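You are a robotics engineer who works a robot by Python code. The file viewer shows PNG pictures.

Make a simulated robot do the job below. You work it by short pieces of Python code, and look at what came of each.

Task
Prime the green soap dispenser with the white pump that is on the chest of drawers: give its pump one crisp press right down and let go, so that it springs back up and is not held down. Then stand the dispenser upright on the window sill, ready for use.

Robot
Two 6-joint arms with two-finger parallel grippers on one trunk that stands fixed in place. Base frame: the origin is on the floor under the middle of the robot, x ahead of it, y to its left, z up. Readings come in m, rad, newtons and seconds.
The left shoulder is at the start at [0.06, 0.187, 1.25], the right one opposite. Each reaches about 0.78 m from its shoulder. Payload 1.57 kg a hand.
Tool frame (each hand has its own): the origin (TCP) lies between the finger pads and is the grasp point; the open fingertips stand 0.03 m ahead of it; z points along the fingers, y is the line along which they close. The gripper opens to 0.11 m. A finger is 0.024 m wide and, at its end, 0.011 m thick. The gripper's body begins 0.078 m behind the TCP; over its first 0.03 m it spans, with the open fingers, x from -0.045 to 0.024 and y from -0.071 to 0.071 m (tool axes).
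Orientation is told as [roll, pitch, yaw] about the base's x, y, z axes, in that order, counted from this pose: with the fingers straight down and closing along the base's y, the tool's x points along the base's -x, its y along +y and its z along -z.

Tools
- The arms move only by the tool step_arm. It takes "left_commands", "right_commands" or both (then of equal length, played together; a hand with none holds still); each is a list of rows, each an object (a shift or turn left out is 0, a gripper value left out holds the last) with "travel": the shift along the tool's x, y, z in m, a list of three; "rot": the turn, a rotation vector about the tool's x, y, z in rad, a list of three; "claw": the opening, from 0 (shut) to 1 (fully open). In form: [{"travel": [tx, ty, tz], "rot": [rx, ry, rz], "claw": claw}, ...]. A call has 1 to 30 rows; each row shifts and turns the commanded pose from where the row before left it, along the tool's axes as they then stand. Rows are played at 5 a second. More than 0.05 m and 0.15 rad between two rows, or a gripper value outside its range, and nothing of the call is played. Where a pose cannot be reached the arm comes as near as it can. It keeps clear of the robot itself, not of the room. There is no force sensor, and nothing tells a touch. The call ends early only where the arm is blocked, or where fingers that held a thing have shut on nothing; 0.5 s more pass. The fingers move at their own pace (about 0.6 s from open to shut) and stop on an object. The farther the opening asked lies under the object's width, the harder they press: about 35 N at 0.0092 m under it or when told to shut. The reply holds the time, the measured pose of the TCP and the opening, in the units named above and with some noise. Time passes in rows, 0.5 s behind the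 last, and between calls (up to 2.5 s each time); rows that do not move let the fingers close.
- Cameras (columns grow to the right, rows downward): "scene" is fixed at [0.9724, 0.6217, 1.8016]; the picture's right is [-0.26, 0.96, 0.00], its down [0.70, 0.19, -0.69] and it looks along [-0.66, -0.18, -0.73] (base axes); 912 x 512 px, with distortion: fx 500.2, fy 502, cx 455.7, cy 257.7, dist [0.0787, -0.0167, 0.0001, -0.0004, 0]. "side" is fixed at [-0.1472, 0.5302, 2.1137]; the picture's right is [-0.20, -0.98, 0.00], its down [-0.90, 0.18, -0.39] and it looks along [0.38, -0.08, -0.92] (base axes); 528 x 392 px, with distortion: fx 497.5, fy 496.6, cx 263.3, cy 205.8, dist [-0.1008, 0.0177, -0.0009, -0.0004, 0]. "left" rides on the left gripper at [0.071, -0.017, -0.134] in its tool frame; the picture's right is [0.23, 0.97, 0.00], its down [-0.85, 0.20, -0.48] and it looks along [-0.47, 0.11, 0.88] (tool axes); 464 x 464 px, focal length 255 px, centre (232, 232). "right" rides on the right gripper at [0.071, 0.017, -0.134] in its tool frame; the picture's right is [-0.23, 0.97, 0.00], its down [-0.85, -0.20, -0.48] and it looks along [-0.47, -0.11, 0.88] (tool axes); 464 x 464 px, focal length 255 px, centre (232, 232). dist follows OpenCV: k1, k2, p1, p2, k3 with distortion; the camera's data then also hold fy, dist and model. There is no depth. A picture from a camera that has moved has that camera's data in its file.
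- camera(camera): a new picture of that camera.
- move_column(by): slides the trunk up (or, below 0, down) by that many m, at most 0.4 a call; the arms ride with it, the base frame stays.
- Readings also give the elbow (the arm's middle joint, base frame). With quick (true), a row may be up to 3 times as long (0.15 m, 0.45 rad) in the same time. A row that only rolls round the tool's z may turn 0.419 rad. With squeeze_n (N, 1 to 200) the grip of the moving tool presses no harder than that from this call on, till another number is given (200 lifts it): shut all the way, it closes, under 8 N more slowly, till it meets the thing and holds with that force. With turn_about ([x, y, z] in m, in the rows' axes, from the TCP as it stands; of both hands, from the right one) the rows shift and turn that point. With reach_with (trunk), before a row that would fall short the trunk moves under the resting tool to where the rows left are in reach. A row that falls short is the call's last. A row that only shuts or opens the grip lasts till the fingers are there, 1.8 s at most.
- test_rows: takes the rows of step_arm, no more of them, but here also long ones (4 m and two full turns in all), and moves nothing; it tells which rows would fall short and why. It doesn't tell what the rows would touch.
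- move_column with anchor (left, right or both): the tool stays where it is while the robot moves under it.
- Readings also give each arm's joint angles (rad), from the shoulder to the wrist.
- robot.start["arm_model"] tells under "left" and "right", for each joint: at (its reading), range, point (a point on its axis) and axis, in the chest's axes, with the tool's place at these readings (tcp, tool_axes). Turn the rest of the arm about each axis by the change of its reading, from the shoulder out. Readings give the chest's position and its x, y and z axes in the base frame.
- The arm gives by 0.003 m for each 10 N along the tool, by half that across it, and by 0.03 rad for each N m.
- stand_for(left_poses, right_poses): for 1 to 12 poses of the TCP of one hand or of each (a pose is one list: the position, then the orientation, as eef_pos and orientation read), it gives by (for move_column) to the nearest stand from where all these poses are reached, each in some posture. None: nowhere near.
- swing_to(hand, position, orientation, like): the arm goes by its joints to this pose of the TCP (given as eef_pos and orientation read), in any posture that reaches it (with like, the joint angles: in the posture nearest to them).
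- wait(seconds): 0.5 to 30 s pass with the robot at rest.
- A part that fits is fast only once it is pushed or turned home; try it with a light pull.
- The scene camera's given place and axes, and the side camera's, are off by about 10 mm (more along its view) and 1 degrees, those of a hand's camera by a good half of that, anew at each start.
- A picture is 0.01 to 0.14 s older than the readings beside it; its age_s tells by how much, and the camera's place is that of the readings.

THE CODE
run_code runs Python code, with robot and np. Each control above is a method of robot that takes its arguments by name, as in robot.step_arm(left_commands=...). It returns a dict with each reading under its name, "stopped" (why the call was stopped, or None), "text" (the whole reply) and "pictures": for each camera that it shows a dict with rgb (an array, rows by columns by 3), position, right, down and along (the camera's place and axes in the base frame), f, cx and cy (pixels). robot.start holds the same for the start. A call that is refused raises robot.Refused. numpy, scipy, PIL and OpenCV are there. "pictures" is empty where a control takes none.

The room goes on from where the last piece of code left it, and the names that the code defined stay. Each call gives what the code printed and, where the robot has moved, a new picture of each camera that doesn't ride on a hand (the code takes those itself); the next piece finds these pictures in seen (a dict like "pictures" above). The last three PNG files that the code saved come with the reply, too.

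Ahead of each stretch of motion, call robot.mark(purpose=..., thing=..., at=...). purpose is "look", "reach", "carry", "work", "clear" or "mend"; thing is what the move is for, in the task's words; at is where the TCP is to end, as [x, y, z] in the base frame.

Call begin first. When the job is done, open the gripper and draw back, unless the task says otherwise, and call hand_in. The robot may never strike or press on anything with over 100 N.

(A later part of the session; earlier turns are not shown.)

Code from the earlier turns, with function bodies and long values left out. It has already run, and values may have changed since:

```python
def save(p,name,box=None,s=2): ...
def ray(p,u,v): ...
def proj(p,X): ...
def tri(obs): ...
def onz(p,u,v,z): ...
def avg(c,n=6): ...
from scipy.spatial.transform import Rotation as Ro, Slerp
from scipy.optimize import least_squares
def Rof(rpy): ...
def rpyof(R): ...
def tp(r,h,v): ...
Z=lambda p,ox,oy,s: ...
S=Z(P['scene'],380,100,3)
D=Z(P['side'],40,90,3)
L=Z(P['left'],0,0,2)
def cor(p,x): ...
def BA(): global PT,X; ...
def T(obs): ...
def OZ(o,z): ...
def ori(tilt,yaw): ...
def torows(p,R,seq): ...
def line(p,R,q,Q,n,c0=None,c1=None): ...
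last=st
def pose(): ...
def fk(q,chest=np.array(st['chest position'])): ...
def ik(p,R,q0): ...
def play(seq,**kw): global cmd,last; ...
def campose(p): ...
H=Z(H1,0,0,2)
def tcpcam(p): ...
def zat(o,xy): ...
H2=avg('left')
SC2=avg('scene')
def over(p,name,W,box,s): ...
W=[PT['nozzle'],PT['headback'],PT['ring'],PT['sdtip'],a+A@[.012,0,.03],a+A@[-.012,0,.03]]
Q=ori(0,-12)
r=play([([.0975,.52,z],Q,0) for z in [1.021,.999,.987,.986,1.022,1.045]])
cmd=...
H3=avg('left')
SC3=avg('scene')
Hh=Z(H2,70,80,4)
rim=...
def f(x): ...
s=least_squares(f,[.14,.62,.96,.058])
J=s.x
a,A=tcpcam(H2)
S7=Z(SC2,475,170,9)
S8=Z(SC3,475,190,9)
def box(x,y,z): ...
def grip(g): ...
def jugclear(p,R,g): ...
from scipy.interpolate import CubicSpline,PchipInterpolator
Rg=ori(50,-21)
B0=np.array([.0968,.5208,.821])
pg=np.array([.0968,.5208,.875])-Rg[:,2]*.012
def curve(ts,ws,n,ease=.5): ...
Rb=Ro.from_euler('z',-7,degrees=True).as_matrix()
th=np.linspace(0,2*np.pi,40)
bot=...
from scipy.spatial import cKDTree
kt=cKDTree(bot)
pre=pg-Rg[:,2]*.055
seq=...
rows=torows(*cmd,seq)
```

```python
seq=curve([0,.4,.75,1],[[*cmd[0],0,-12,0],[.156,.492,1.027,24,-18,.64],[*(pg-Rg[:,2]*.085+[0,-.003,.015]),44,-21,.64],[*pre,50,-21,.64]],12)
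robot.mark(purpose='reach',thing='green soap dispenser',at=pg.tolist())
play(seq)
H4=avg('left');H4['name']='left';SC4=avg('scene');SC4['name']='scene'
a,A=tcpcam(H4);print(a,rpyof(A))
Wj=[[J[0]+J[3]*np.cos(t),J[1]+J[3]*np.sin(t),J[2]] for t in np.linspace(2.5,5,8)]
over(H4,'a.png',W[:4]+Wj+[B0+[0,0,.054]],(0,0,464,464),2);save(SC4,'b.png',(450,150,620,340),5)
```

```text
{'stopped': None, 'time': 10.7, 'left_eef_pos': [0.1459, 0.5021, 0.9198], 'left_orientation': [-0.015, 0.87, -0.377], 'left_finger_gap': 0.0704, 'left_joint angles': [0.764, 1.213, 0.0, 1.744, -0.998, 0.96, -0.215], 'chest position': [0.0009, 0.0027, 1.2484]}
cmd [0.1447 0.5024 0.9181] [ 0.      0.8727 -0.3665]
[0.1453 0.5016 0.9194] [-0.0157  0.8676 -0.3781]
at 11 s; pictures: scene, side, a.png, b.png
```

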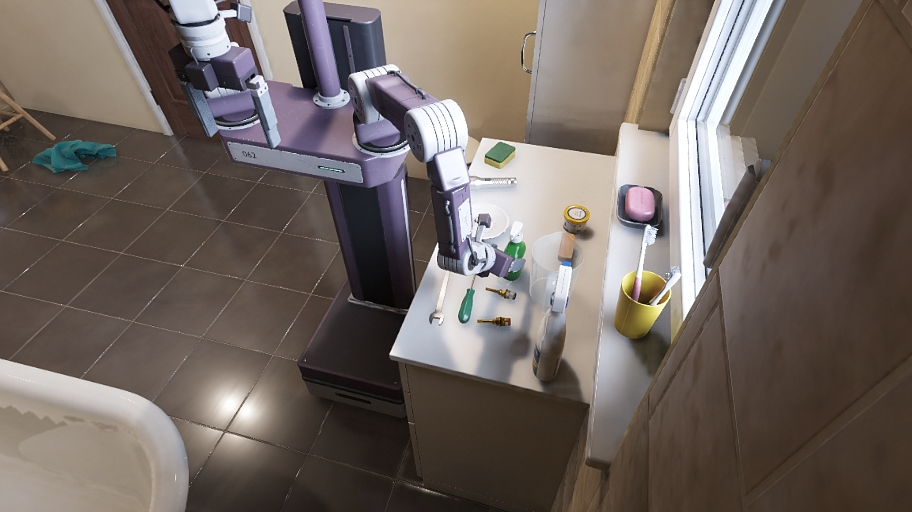

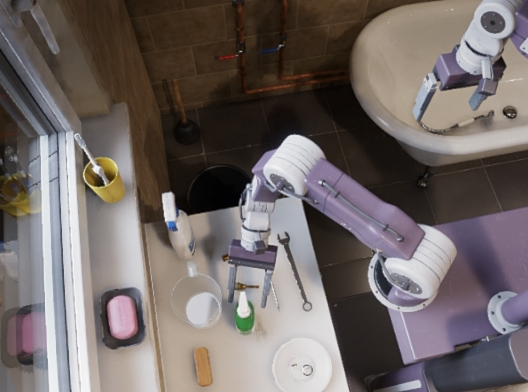

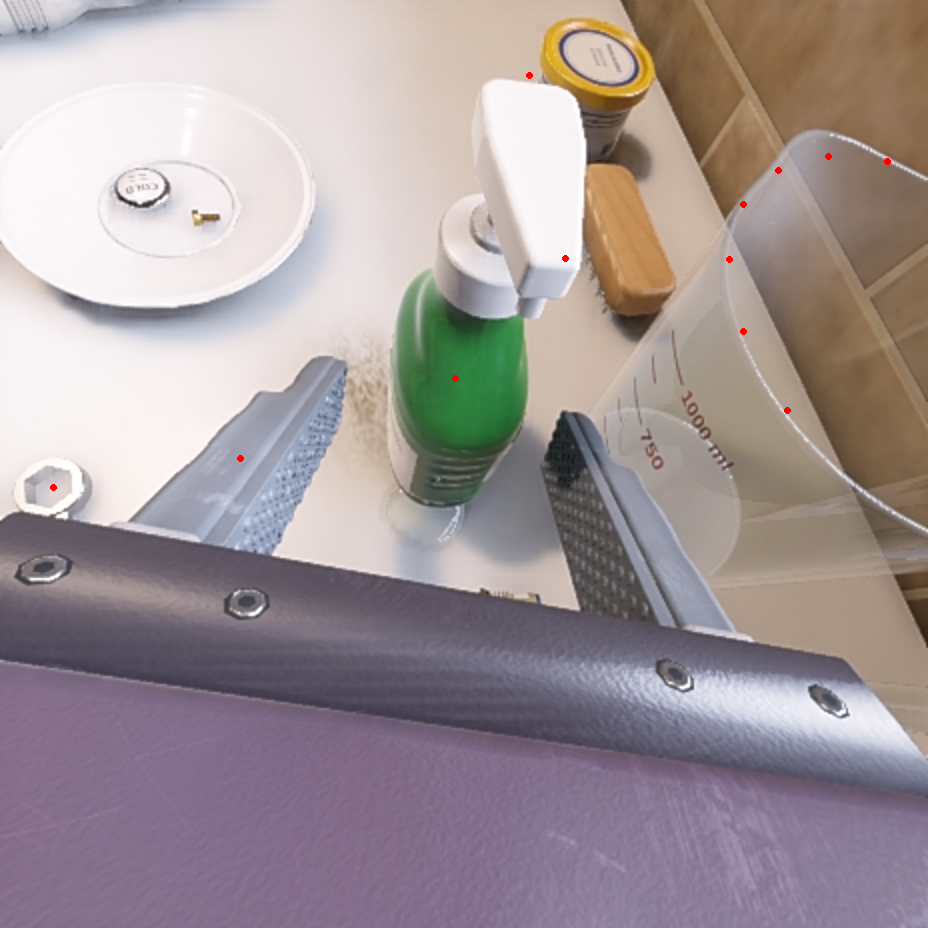

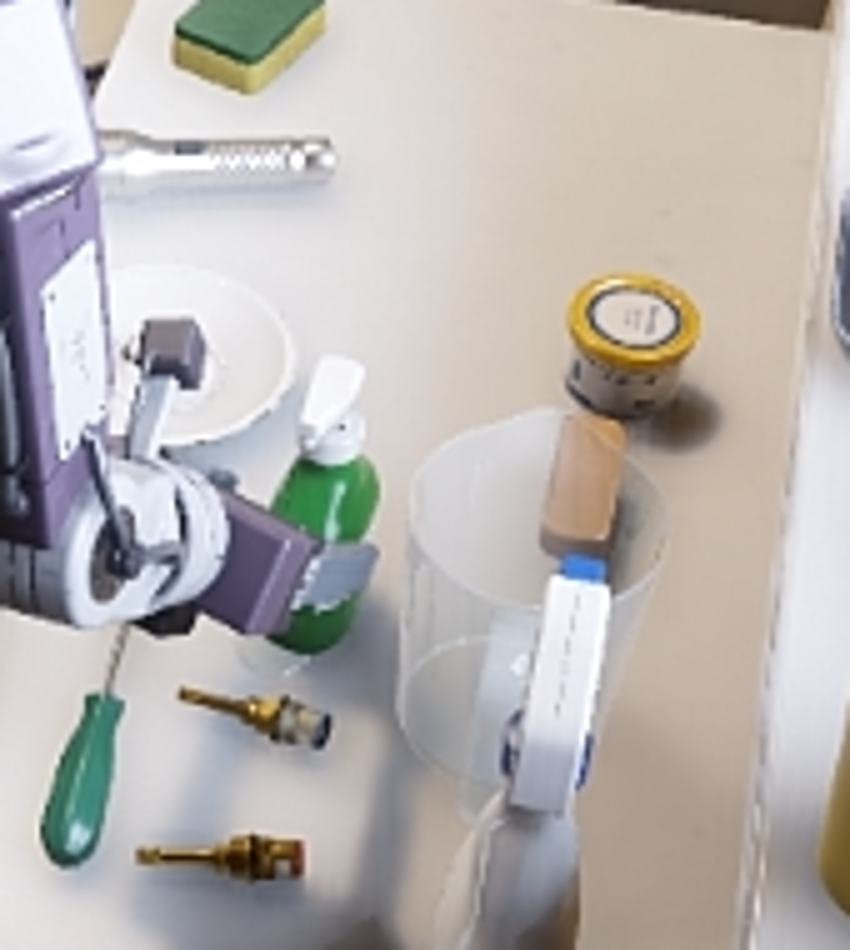

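```python
cmd=(np.array([.1453,.502,.9192]),Rof([-.012,.870,-.375]))
seq=line(*cmd,pg,Rg,5,.64,.62)+[(pg,Rg,.62),(pg,Rg,0)]
play(seq,squeeze_n=20)
H5=avg('left');H5['name']='left';SC5=avg('scene');SC5['name']='scene';SD5=avg('side');SD5['name']='side'
a5,A5=tcpcam(H5);print(a5,rpyof(A5))
over(H5,'a.png',W[:4]+Wj+[B0+[0,0,.054]],(0,0,464,464),2);save(SC5,'b.png',(450,150,620,340),5);save(SD5,'c.png',(160,230,300,360),6)
```

```text
{'stopped': None, 'time': 14.2, 'left_eef_pos': [0.1056, 0.5173, 0.8817], 'left_orientation': [-0.003, 0.872, -0.367], 'left_finger_gap': 0.0522, 'left_joint angles': [0.874, 1.323, 0.0, 1.726, -1.171, 0.906, -0.11], 'chest position': [0.0009, 0.0029, 1.2483]}
cmd [0.1054 0.5175 0.8827] [ 0.      0.8727 -0.3665]
[0.1051 0.519  0.8824] [-0.0003  0.8712 -0.3644]
at 14 s; pictures: scene, side, a.png, b.png, c.png
```

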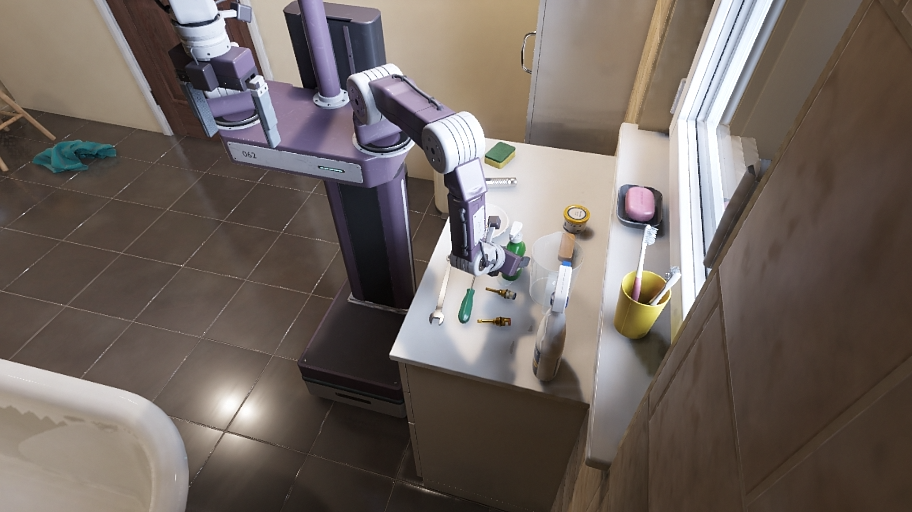

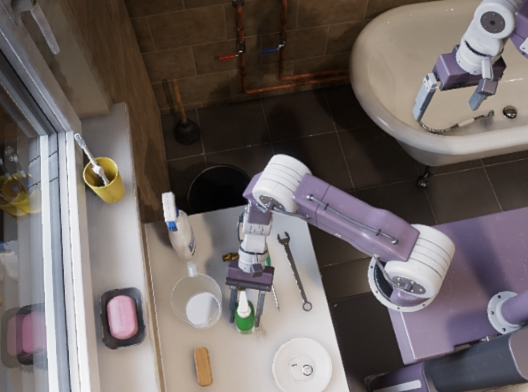

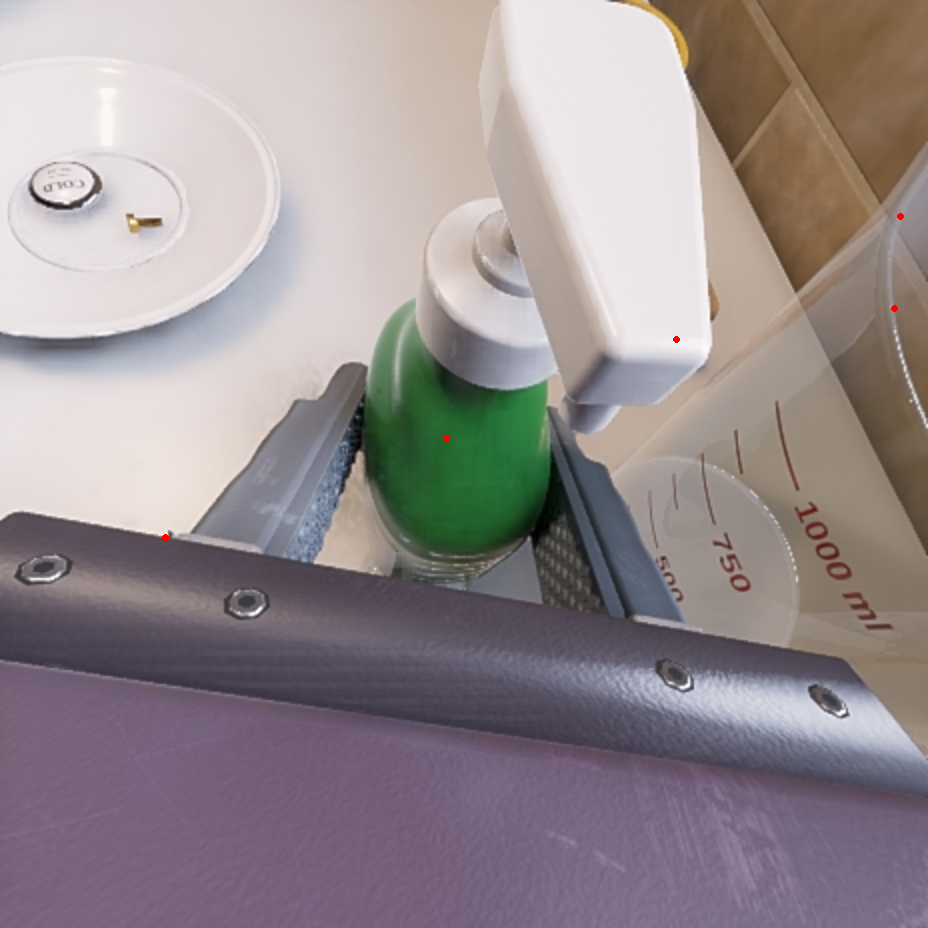

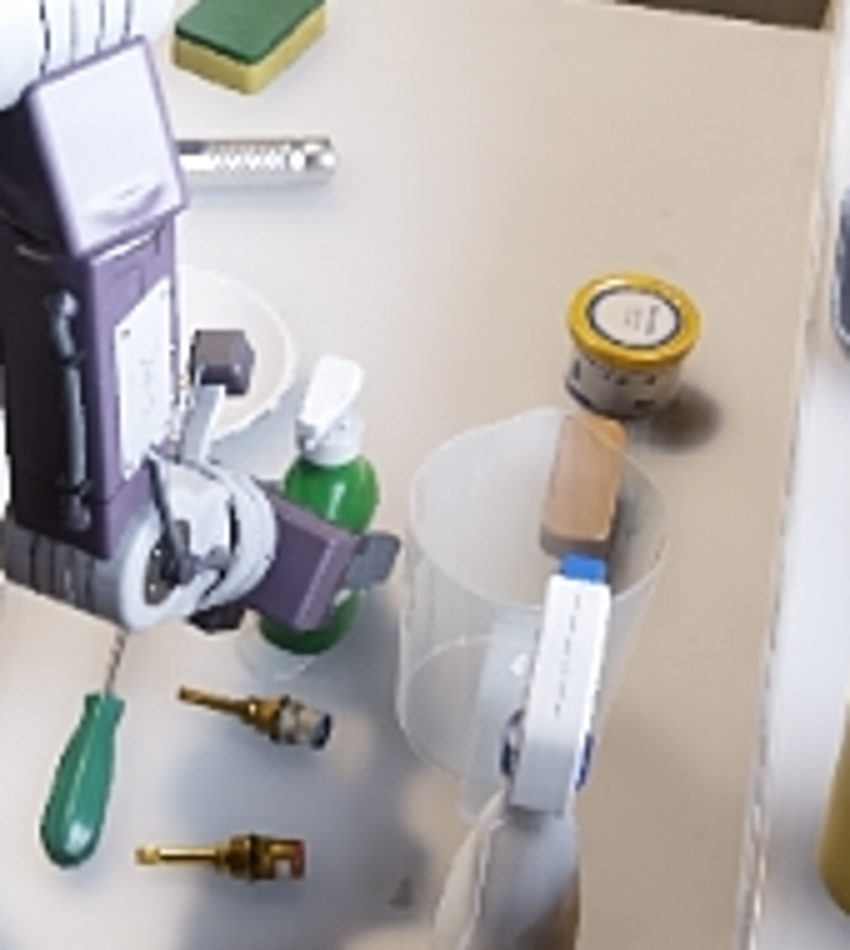

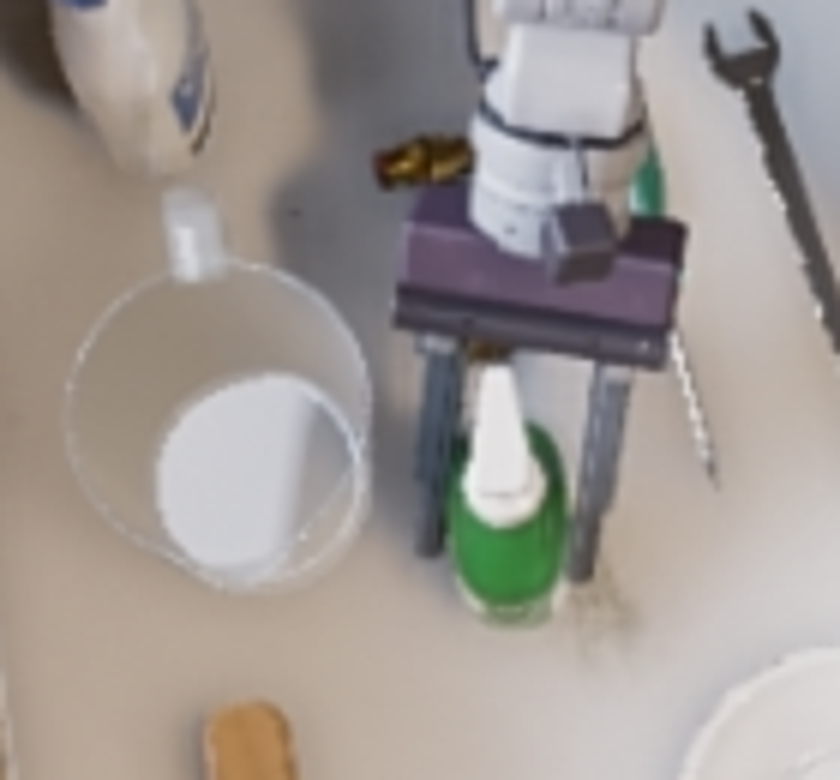

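```python
seq=curve([0,.3,.55,.8,1],[[*pg,50,-21,0],[.108,.505,1.04,50,-25,0],[.165,.565,1.185,50,-52,0],[.24,.70,1.20,50,-85,0],[.255,.764,1.168,50,-96,0]],22,.6)
rows=torows(*cmd,seq);print(max(np.linalg.norm(r['rot']) for r in rows),max(np.linalg.norm(r['travel']) for r in rows))
q=np.array(last['left_joint angles'])
for p,Rm,c in seq+[(np.array([.255,.764,1.14]),ori(50,-96),0)]:
    q=ik(p,Rm,q);print(p,round(jugclear(p,Rm,.052),3),q.round(2))
t=robot.test_rows(left_commands=rows)['text'];print(t)
```

```text
0.14950905535838763 0.04685168848050468
[0.1054 0.515  0.8935] 0.015 [ 0.87  1.29 -0.    1.76 -1.16  0.91 -0.12]
[0.1055 0.5122 0.9079] 0.02 [ 0.86  1.24  0.    1.8  -1.16  0.91 -0.12]
[0.1056 0.5096 0.9255] 0.023 [ 0.86  1.18  0.    1.86 -1.15  0.91 -0.13]
[0.1058 0.5075 0.9461] 0.023 [ 0.85  1.11  0.    1.92 -1.14  0.92 -0.14]
[0.1062 0.506  0.9696] 0.024 [ 0.85  1.02  0.    1.97 -1.13  0.93 -0.17]
[0.1068 0.5052 0.9957] 0.029 [ 0.84  0.93  0.    2.03 -1.11  0.94 -0.22]
[0.1075 0.505  1.024 ] 0.04 [ 0.83  0.83 -0.    2.07 -1.09  0.96 -0.27]
[0.1094 0.506  1.0555] 0.066 [ 0.83  0.72  0.    2.11 -1.07  0.99 -0.35]
[0.1185 0.5143 1.0956] 0.101 [ 0.81  0.59 -0.    2.13 -1.06  1.02 -0.48]
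[0.1334 0.5292 1.1374] 0.142 [ 0.8   0.47 -0.    2.12 -1.07  1.05 -0.65]
[0.1509 0.5481 1.1709] 0.175 [ 0.8   0.38 -0.    2.1  -1.1   1.03 -0.81]
[0.1674 0.5682 1.186 ] 0.19 [ 0.81  0.34 -0.    2.07 -1.15  0.97 -0.92]
[0.1861 0.5957 1.1916] 0.196 [ 0.85  0.35 -0.    2.03 -1.23  0.87 -1.02]
[0.2067 0.63   1.1958] 0.202 [ 0.9   0.38 -0.    1.96 -1.29  0.75 -1.13]
[0.2248 0.6639 1.1986] 0.211 [ 0.96  0.43 -0.    1.86 -1.33  0.62 -1.26]
[0.2373 0.6919 1.1999] 0.221 [ 1.01  0.48 -0.    1.78 -1.32  0.52 -1.38]
[0.2435 0.7117 1.199 ] 0.227 [ 1.05  0.52 -0.    1.71 -1.29  0.44 -1.49]
[0.2482 0.728  1.1944] 0.23 [ 1.08  0.56 -0.    1.65 -1.27  0.38 -1.57]
[0.2516 0.7412 1.1877] 0.23 [ 1.11  0.6  -0.    1.61 -1.26  0.33 -1.63]
[0.2537 0.7514 1.1803] 0.229 [ 1.13  0.64 -0.    1.57 -1.25  0.29 -1.66]
[0.2548 0.7589 1.1735] 0.227 [ 1.14  0.67 -0.    1.54 -1.25  0.27 -1.68]
[0.255 0.764 1.168] 0.225 [ 1.15  0.69 -0.    1.52 -1.25  0.26 -1.69]
[0.255 0.764 1.14 ] 0.205 [ 1.15  0.75 -0.    1.55 -1.56  0.24 -1.38]
every row is in reach
at 14 s; pictures: scene, side
```

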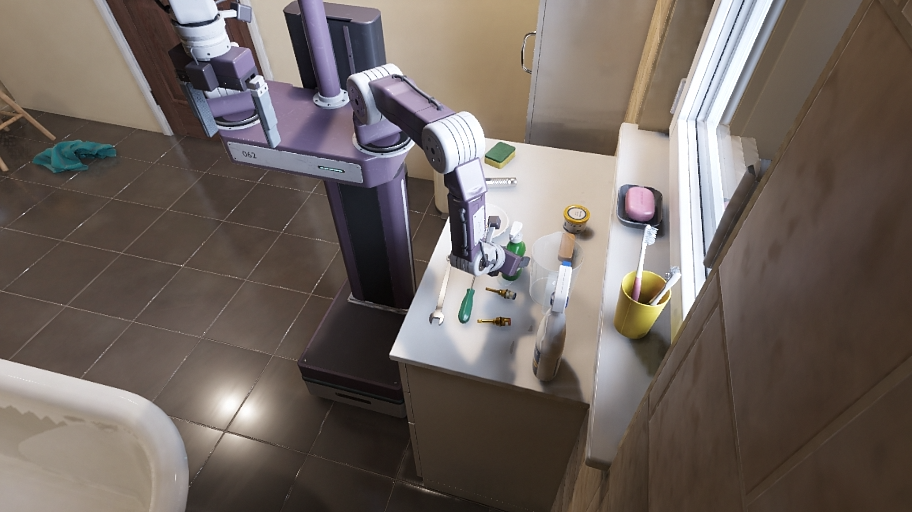

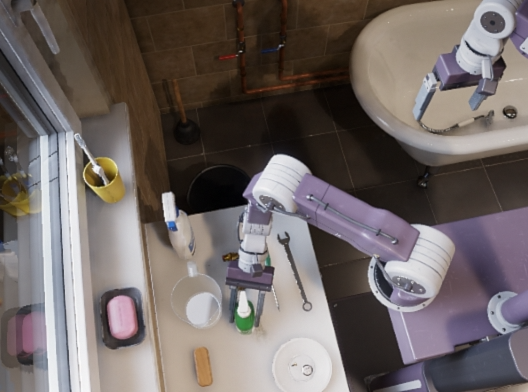

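```python
seq=curve([0,.3,.55,.8,1],[[*pg,50,-21,0],[.108,.505,1.04,50,-25,0],[.165,.565,1.185,50,-52,0],[.24,.70,1.20,50,-83,0],[.255,.762,1.168,50,-93,0]],23,.65)
robot.mark(purpose='carry',thing='green soap dispenser',at=[.255,.763,1.141])
play(seq)
H6=avg('left');H6['name']='left';SC6=avg('scene');SC6['name']='scene';SD6=avg('side');SD6['name']='side'
a6,A6=tcpcam(H6);print(a6,rpyof(A6))
Ws=[[x,y,1.08] for x in [.17,.2,.31,.34] for y in [.718,.85]]
over(H6,'a.png',Ws,(0,0,464,464),2);save(SC6,'b.png',(570,150,720,350),5);save(SD6,'c.png',(40,150,200,360),5)
```

```text
{'stopped': None, 'time': 19.3, 'left_eef_pos': [0.254, 0.7619, 1.1692], 'left_orientation': [0.002, 0.871, -1.621], 'left_finger_gap': 0.0522, 'left_joint angles': [1.129, 0.677, 0.0, 1.538, -1.281, 0.309, -1.614], 'chest position': [0.0001, 0.002, 1.2496]}
cmd [0.255 0.762 1.168] [ 0.      0.8727 -1.6232]
[0.2522 0.7614 1.1689] [ 0.0012  0.8707 -1.6202]
at 20 s; pictures: scene, side, a.png, b.png, c.png
```

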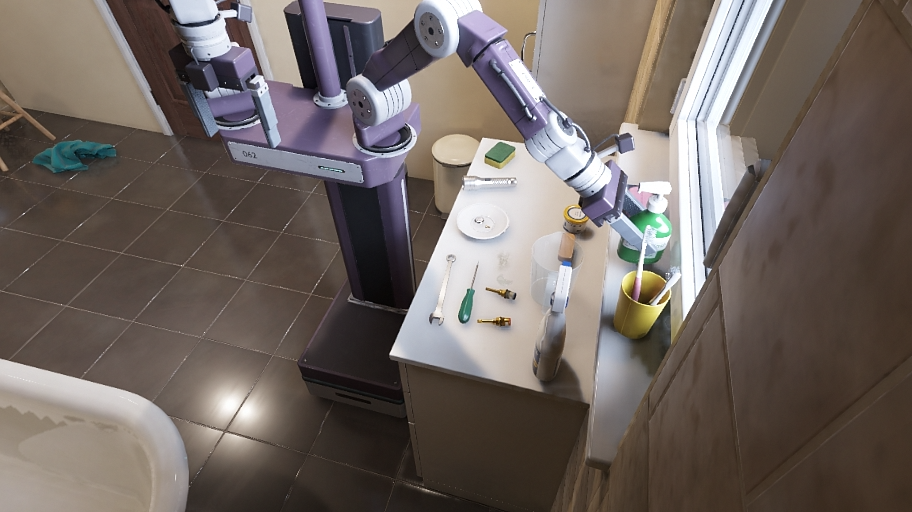

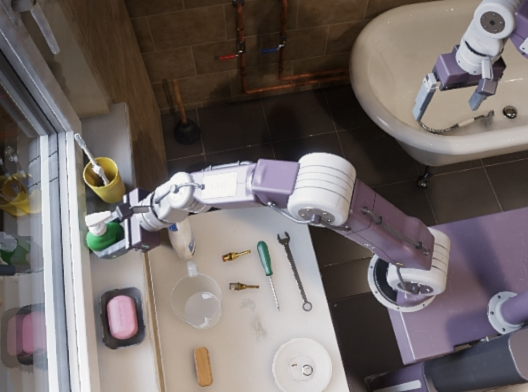

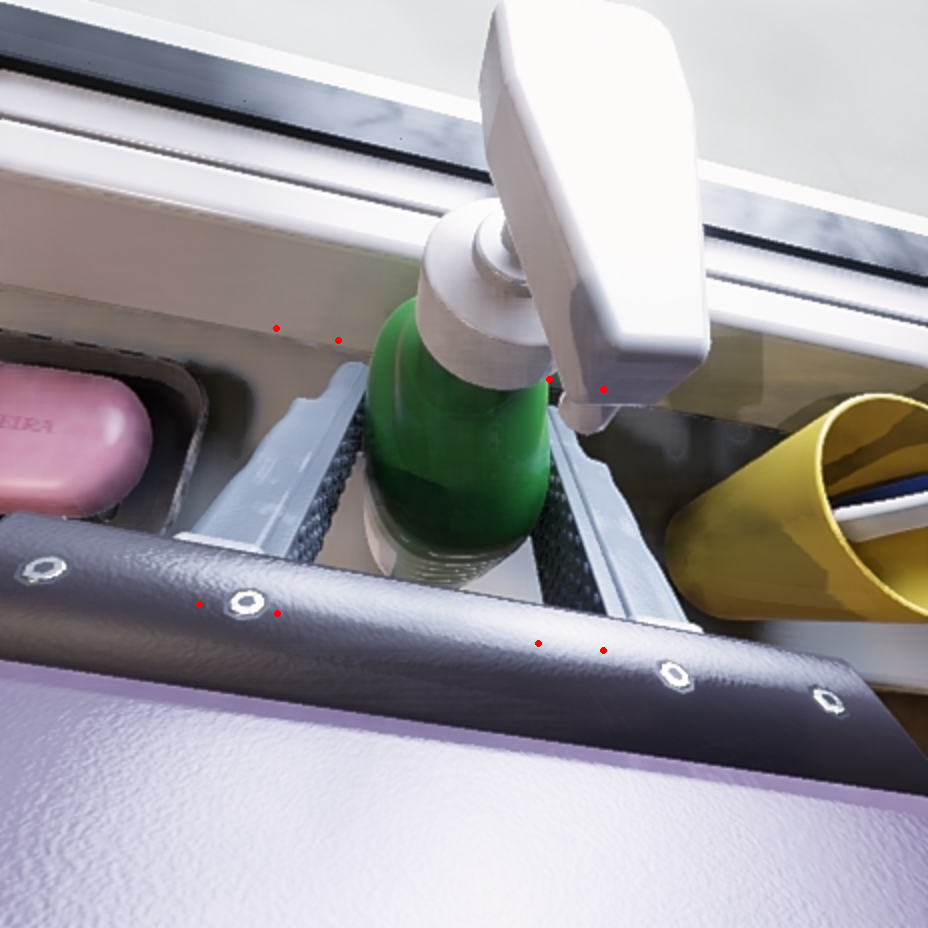

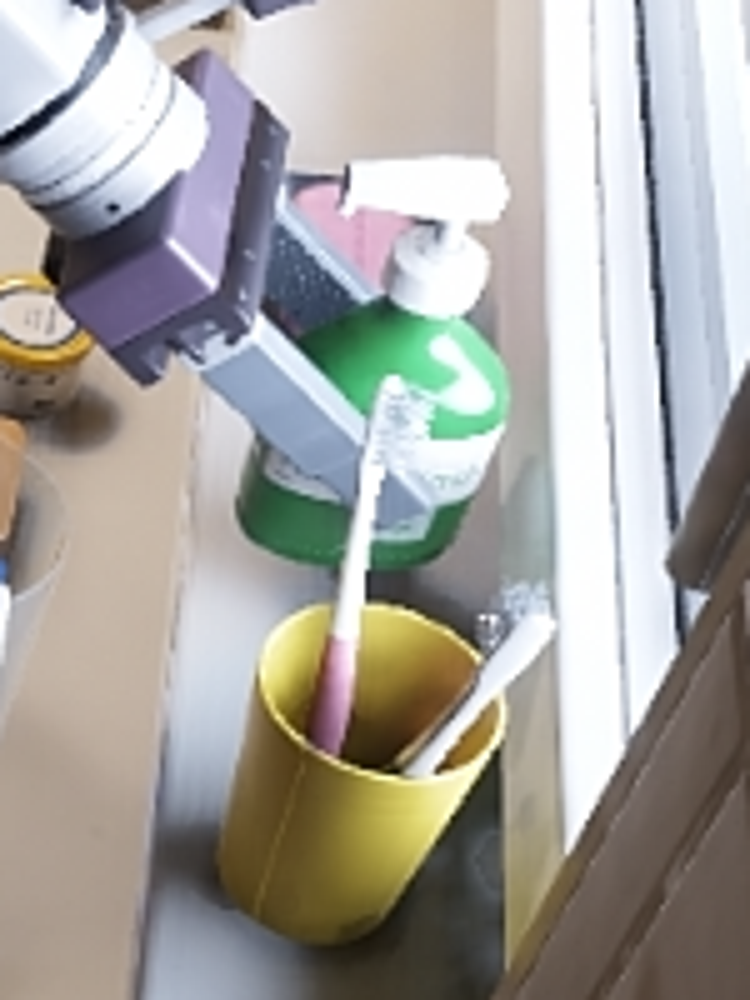

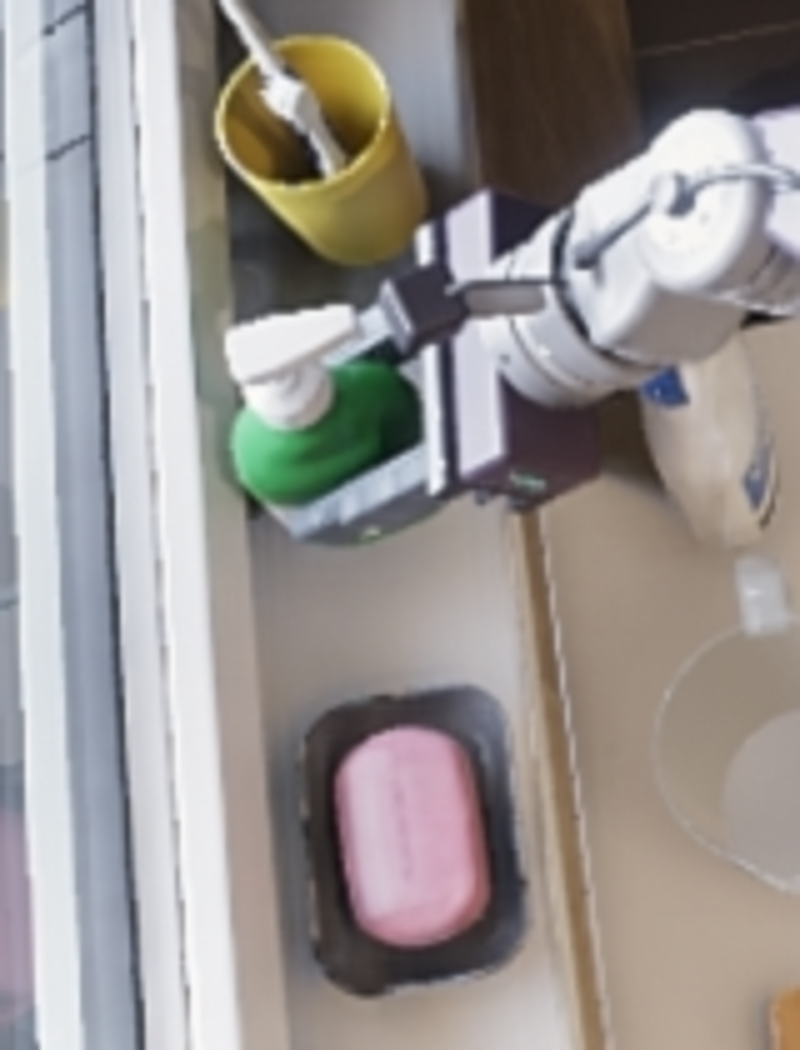

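```python
cmd=(np.array([.254,.7619,1.1687]),cmd[1])
play(line(*cmd,[.256,.765,1.139],ori(50,-93),6))
H7=avg('left');H7['name']='left';SC7=avg('scene');SC7['name']='scene';SD7=avg('side');SD7['name']='side'
a7,A7=tcpcam(H7);print(a7,rpyof(A7))
over(H7,'a.png',Ws,(0,0,464,464),2);save(SC7,'b.png',(590,170,700,300),8);save(SD7,'c.png',(70,190,170,290),8)
```

```text
{'stopped': None, 'time': 21.3, 'left_eef_pos': [0.2544, 0.7639, 1.1419], 'left_orientation': [0.004, 0.879, -1.62], 'left_finger_gap': 0.0522, 'left_joint angles': [1.127, 0.744, 0.0, 1.539, -1.511, 0.3, -1.374], 'chest position': [-0.0005, 0.0012, 1.2497]}
cmd [0.256 0.765 1.139] [ 0.      0.8727 -1.6232]
[0.2552 0.7652 1.1425] [-0.0003  0.8778 -1.6226]
at 22 s; pictures: scene, side, a.png, b.png, c.png
```

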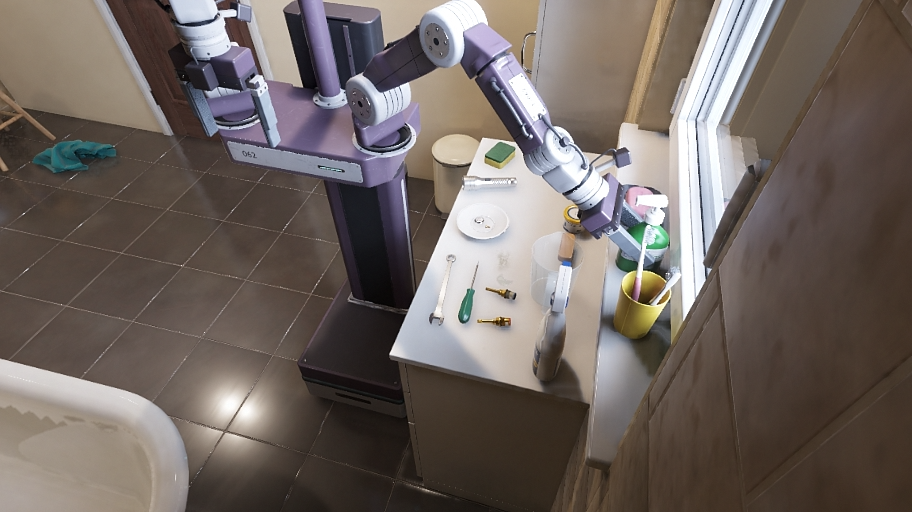

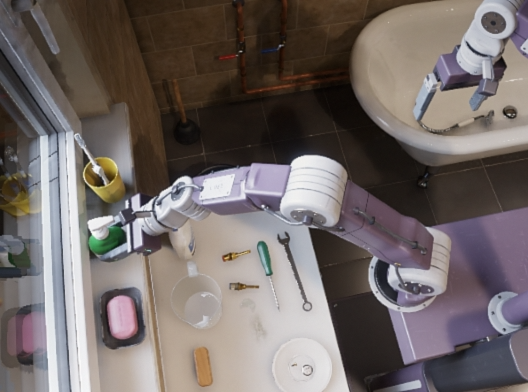

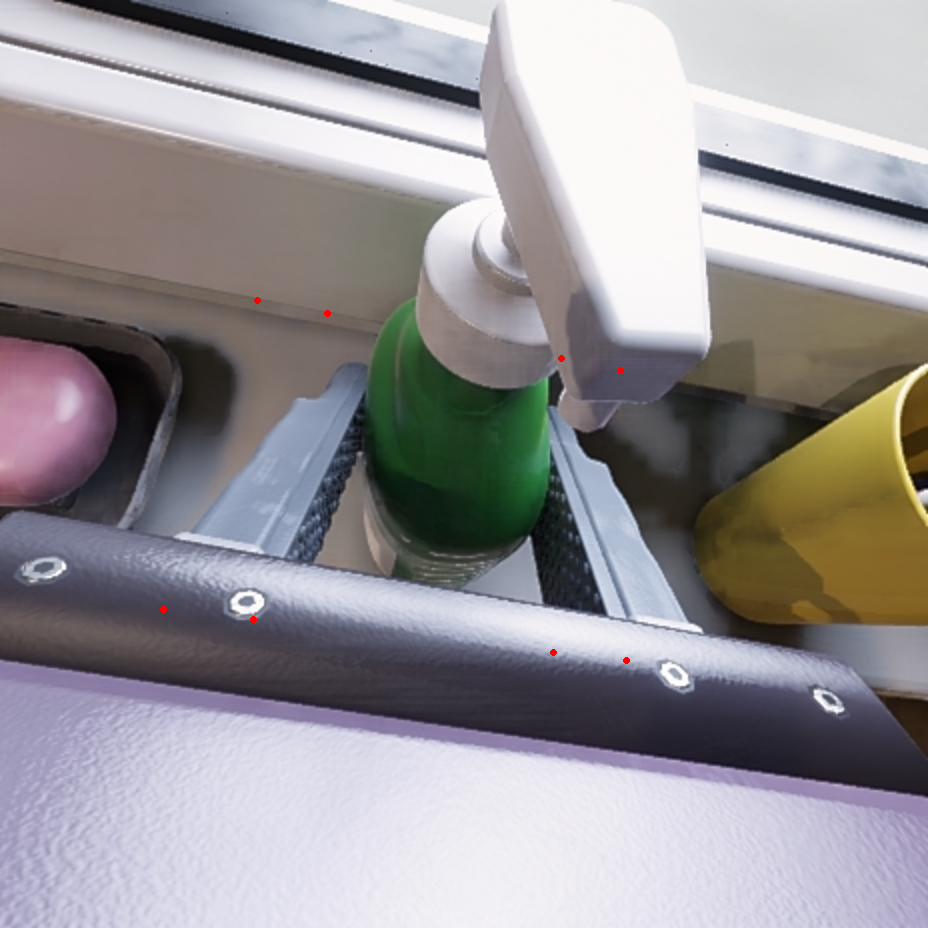

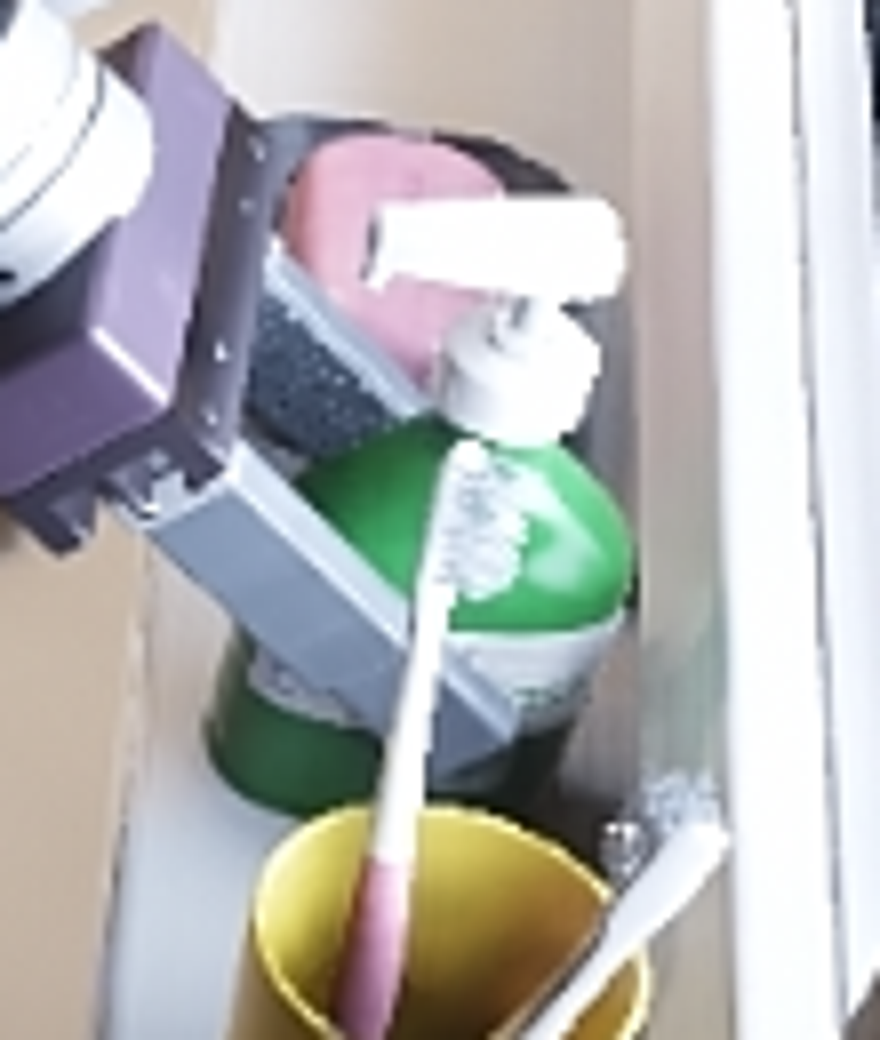

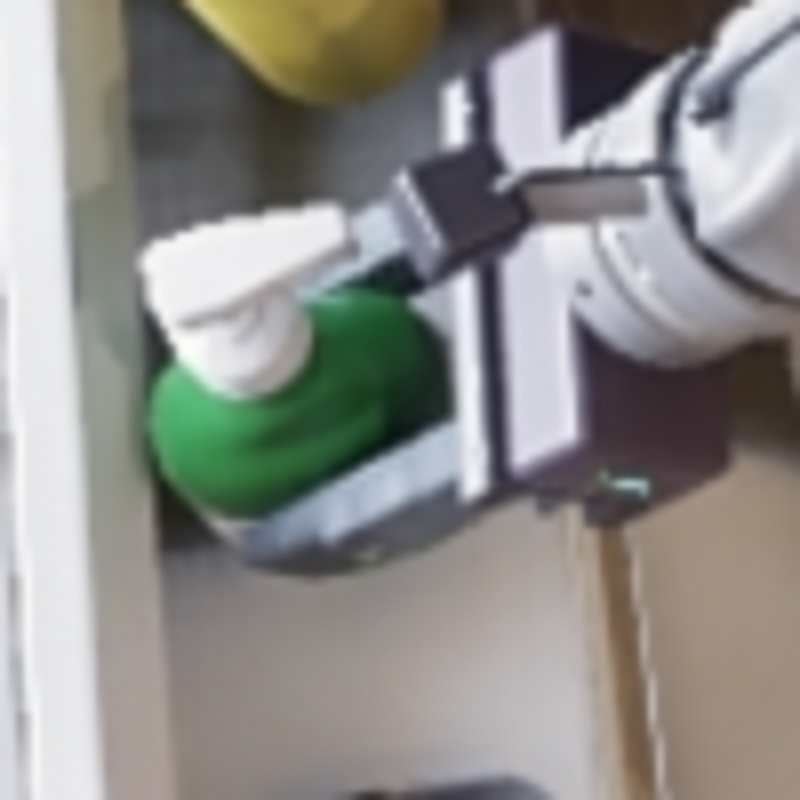

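```python
p,Rm=cmd;e=p-Rm[:,2]*.17
robot.mark(purpose='clear',thing='green soap dispenser',at=e.tolist())
play([(p,Rm,.74)]+line(p,Rm,e,Rm,8,.74,.74))
H8=avg('left');H8['name']='left';SC8=avg('scene');SC8['name']='scene';SD8=avg('side');SD8['name']='side'
Wb=[[.2555,.774,z] for z in [1.081,1.213,1.246]]
over(H8,'a.png',Wb,(0,0,464,464),2);over(SC8,'b.png',Wb,(380,100,740,480),3);over(SD8,'c.png',Wb,(40,90,360,392),3)
```

```text
{'stopped': None, 'time': 24.1, 'left_eef_pos': [0.2487, 0.6342, 1.2482], 'left_orientation': [-0.001, 0.871, -1.618], 'left_finger_gap': 0.0808, 'left_joint angles': [0.965, 0.201, 0.0, 1.979, -1.206, 0.447, -1.592], 'chest position': [-0.0001, 0.0014, 1.2495]}
cmd [0.2492 0.635  1.2483] [ 0.      0.8727 -1.6232]
at 24 s; pictures: scene, side, a.png, b.png, c.png
```

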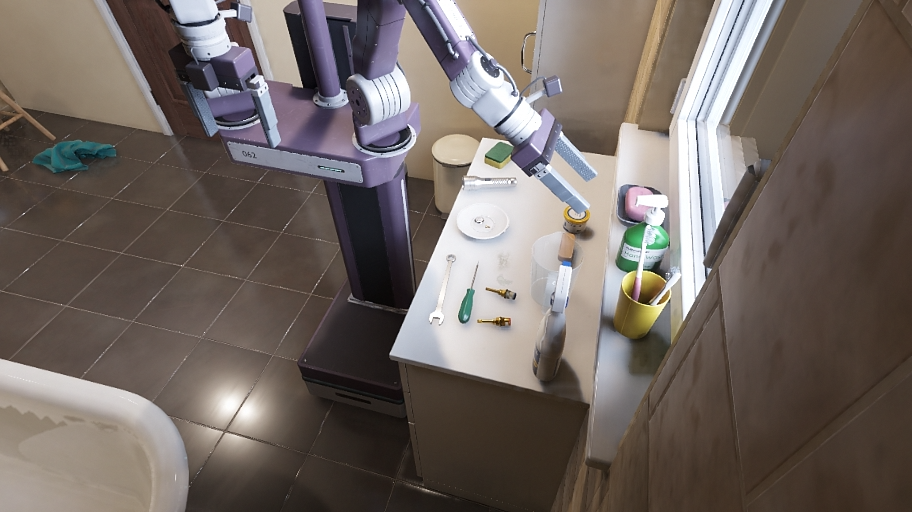

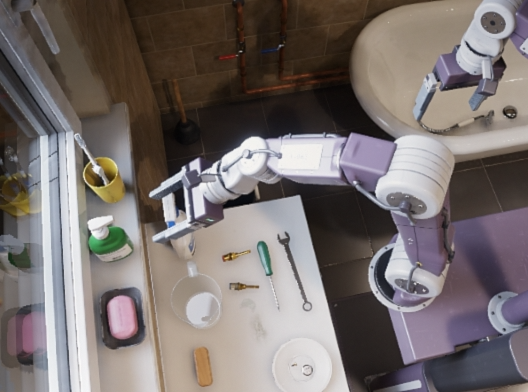

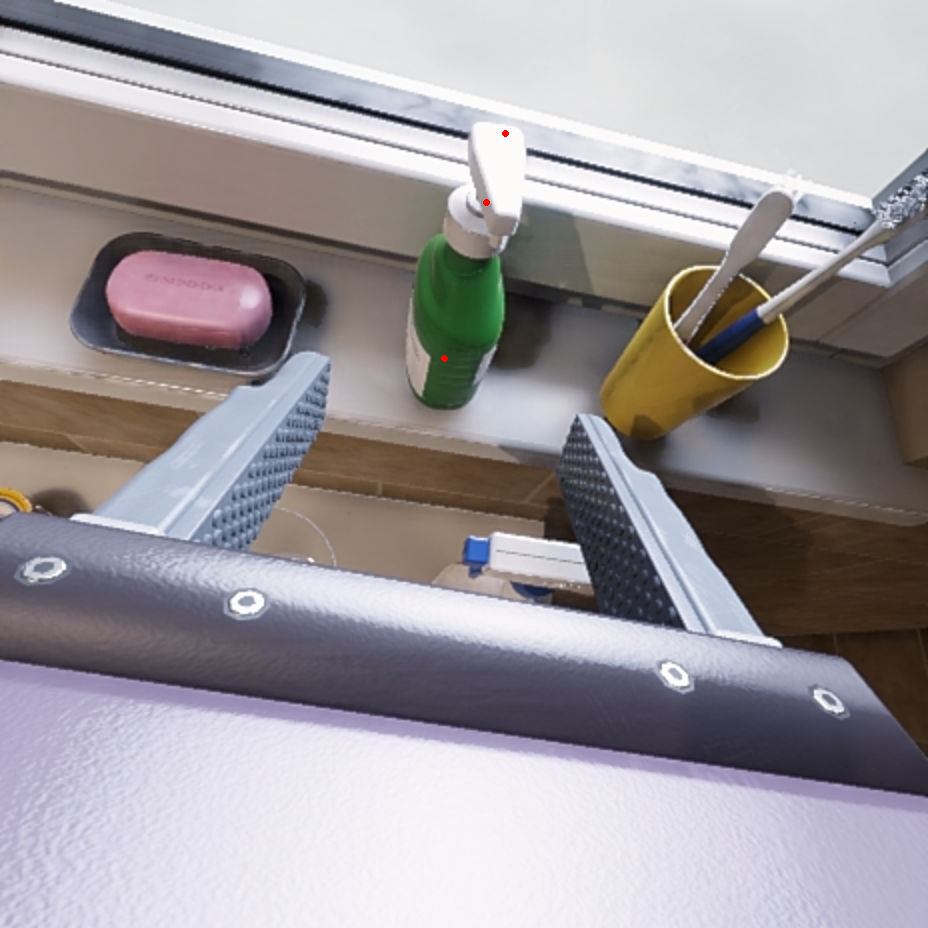

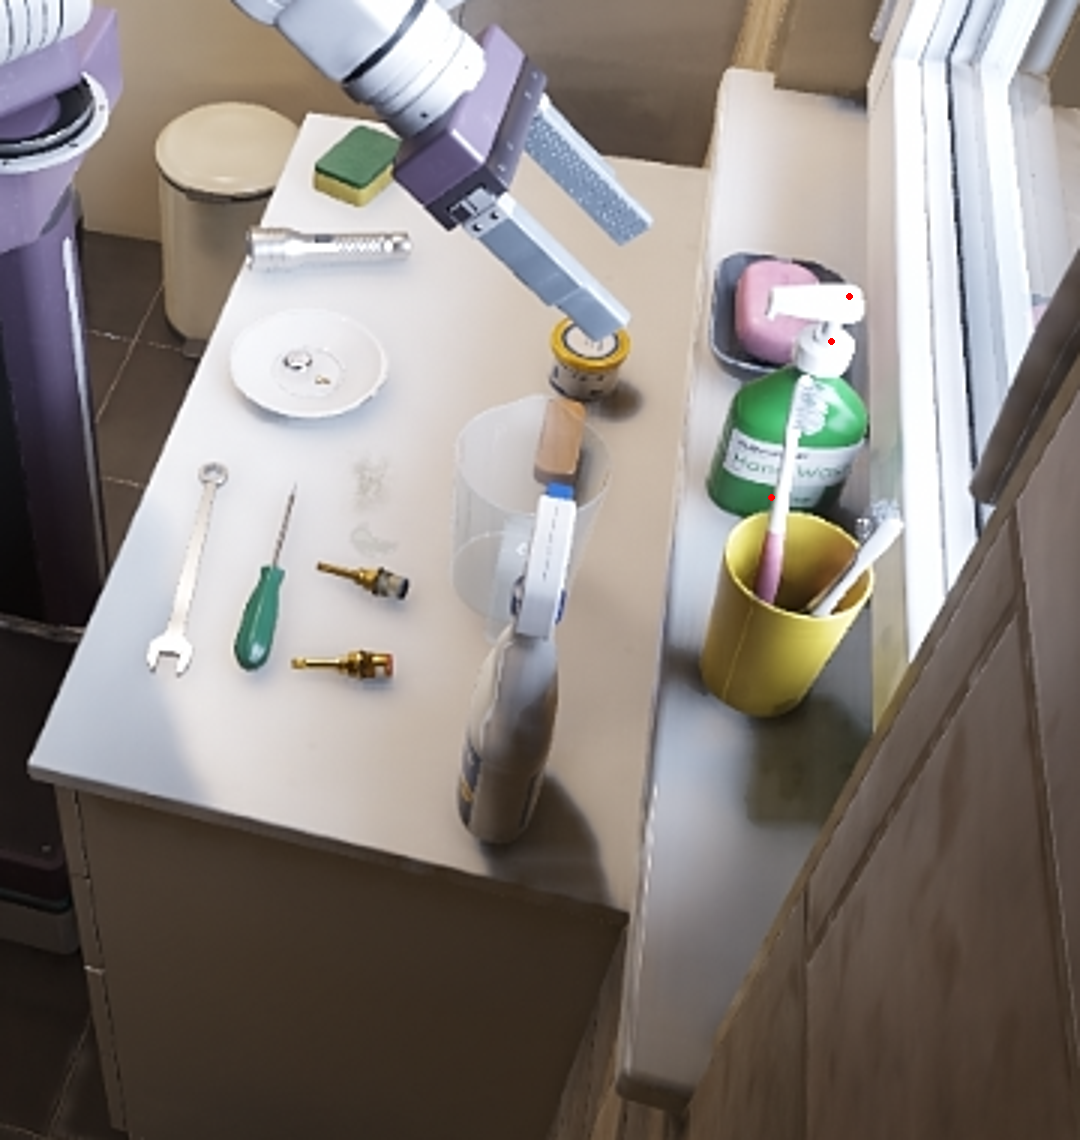

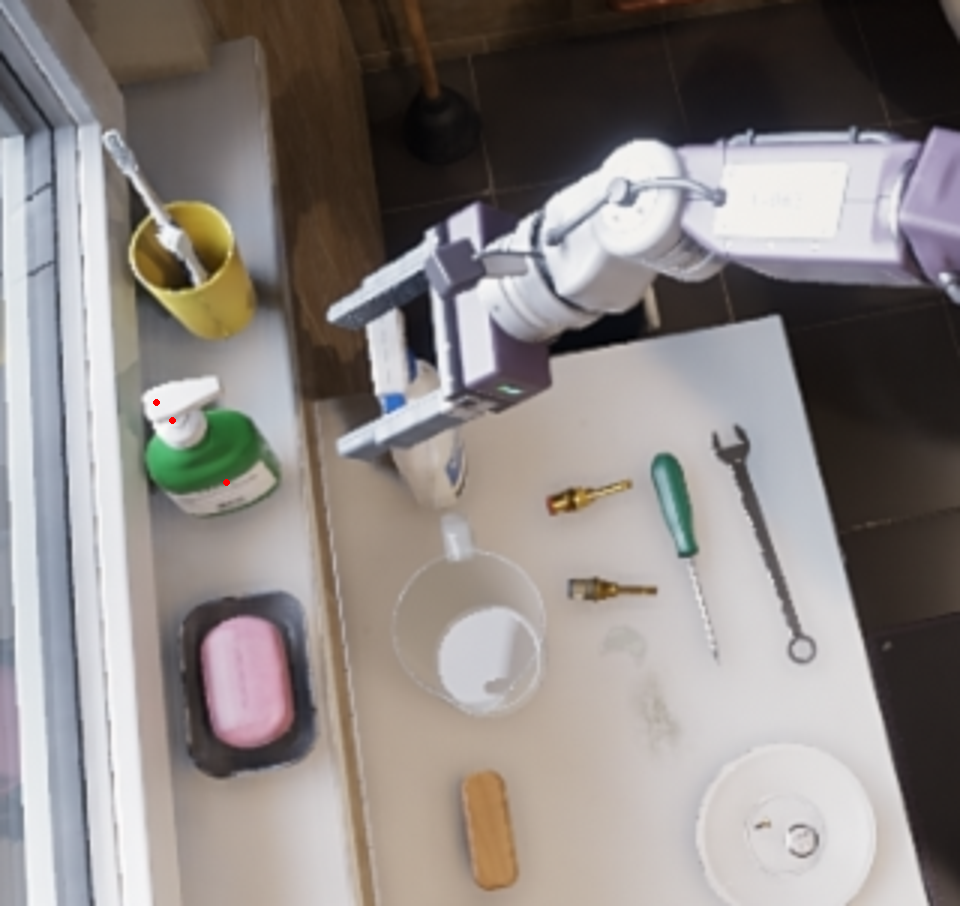

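Request:
hand_in()

```text
Handed in.
```

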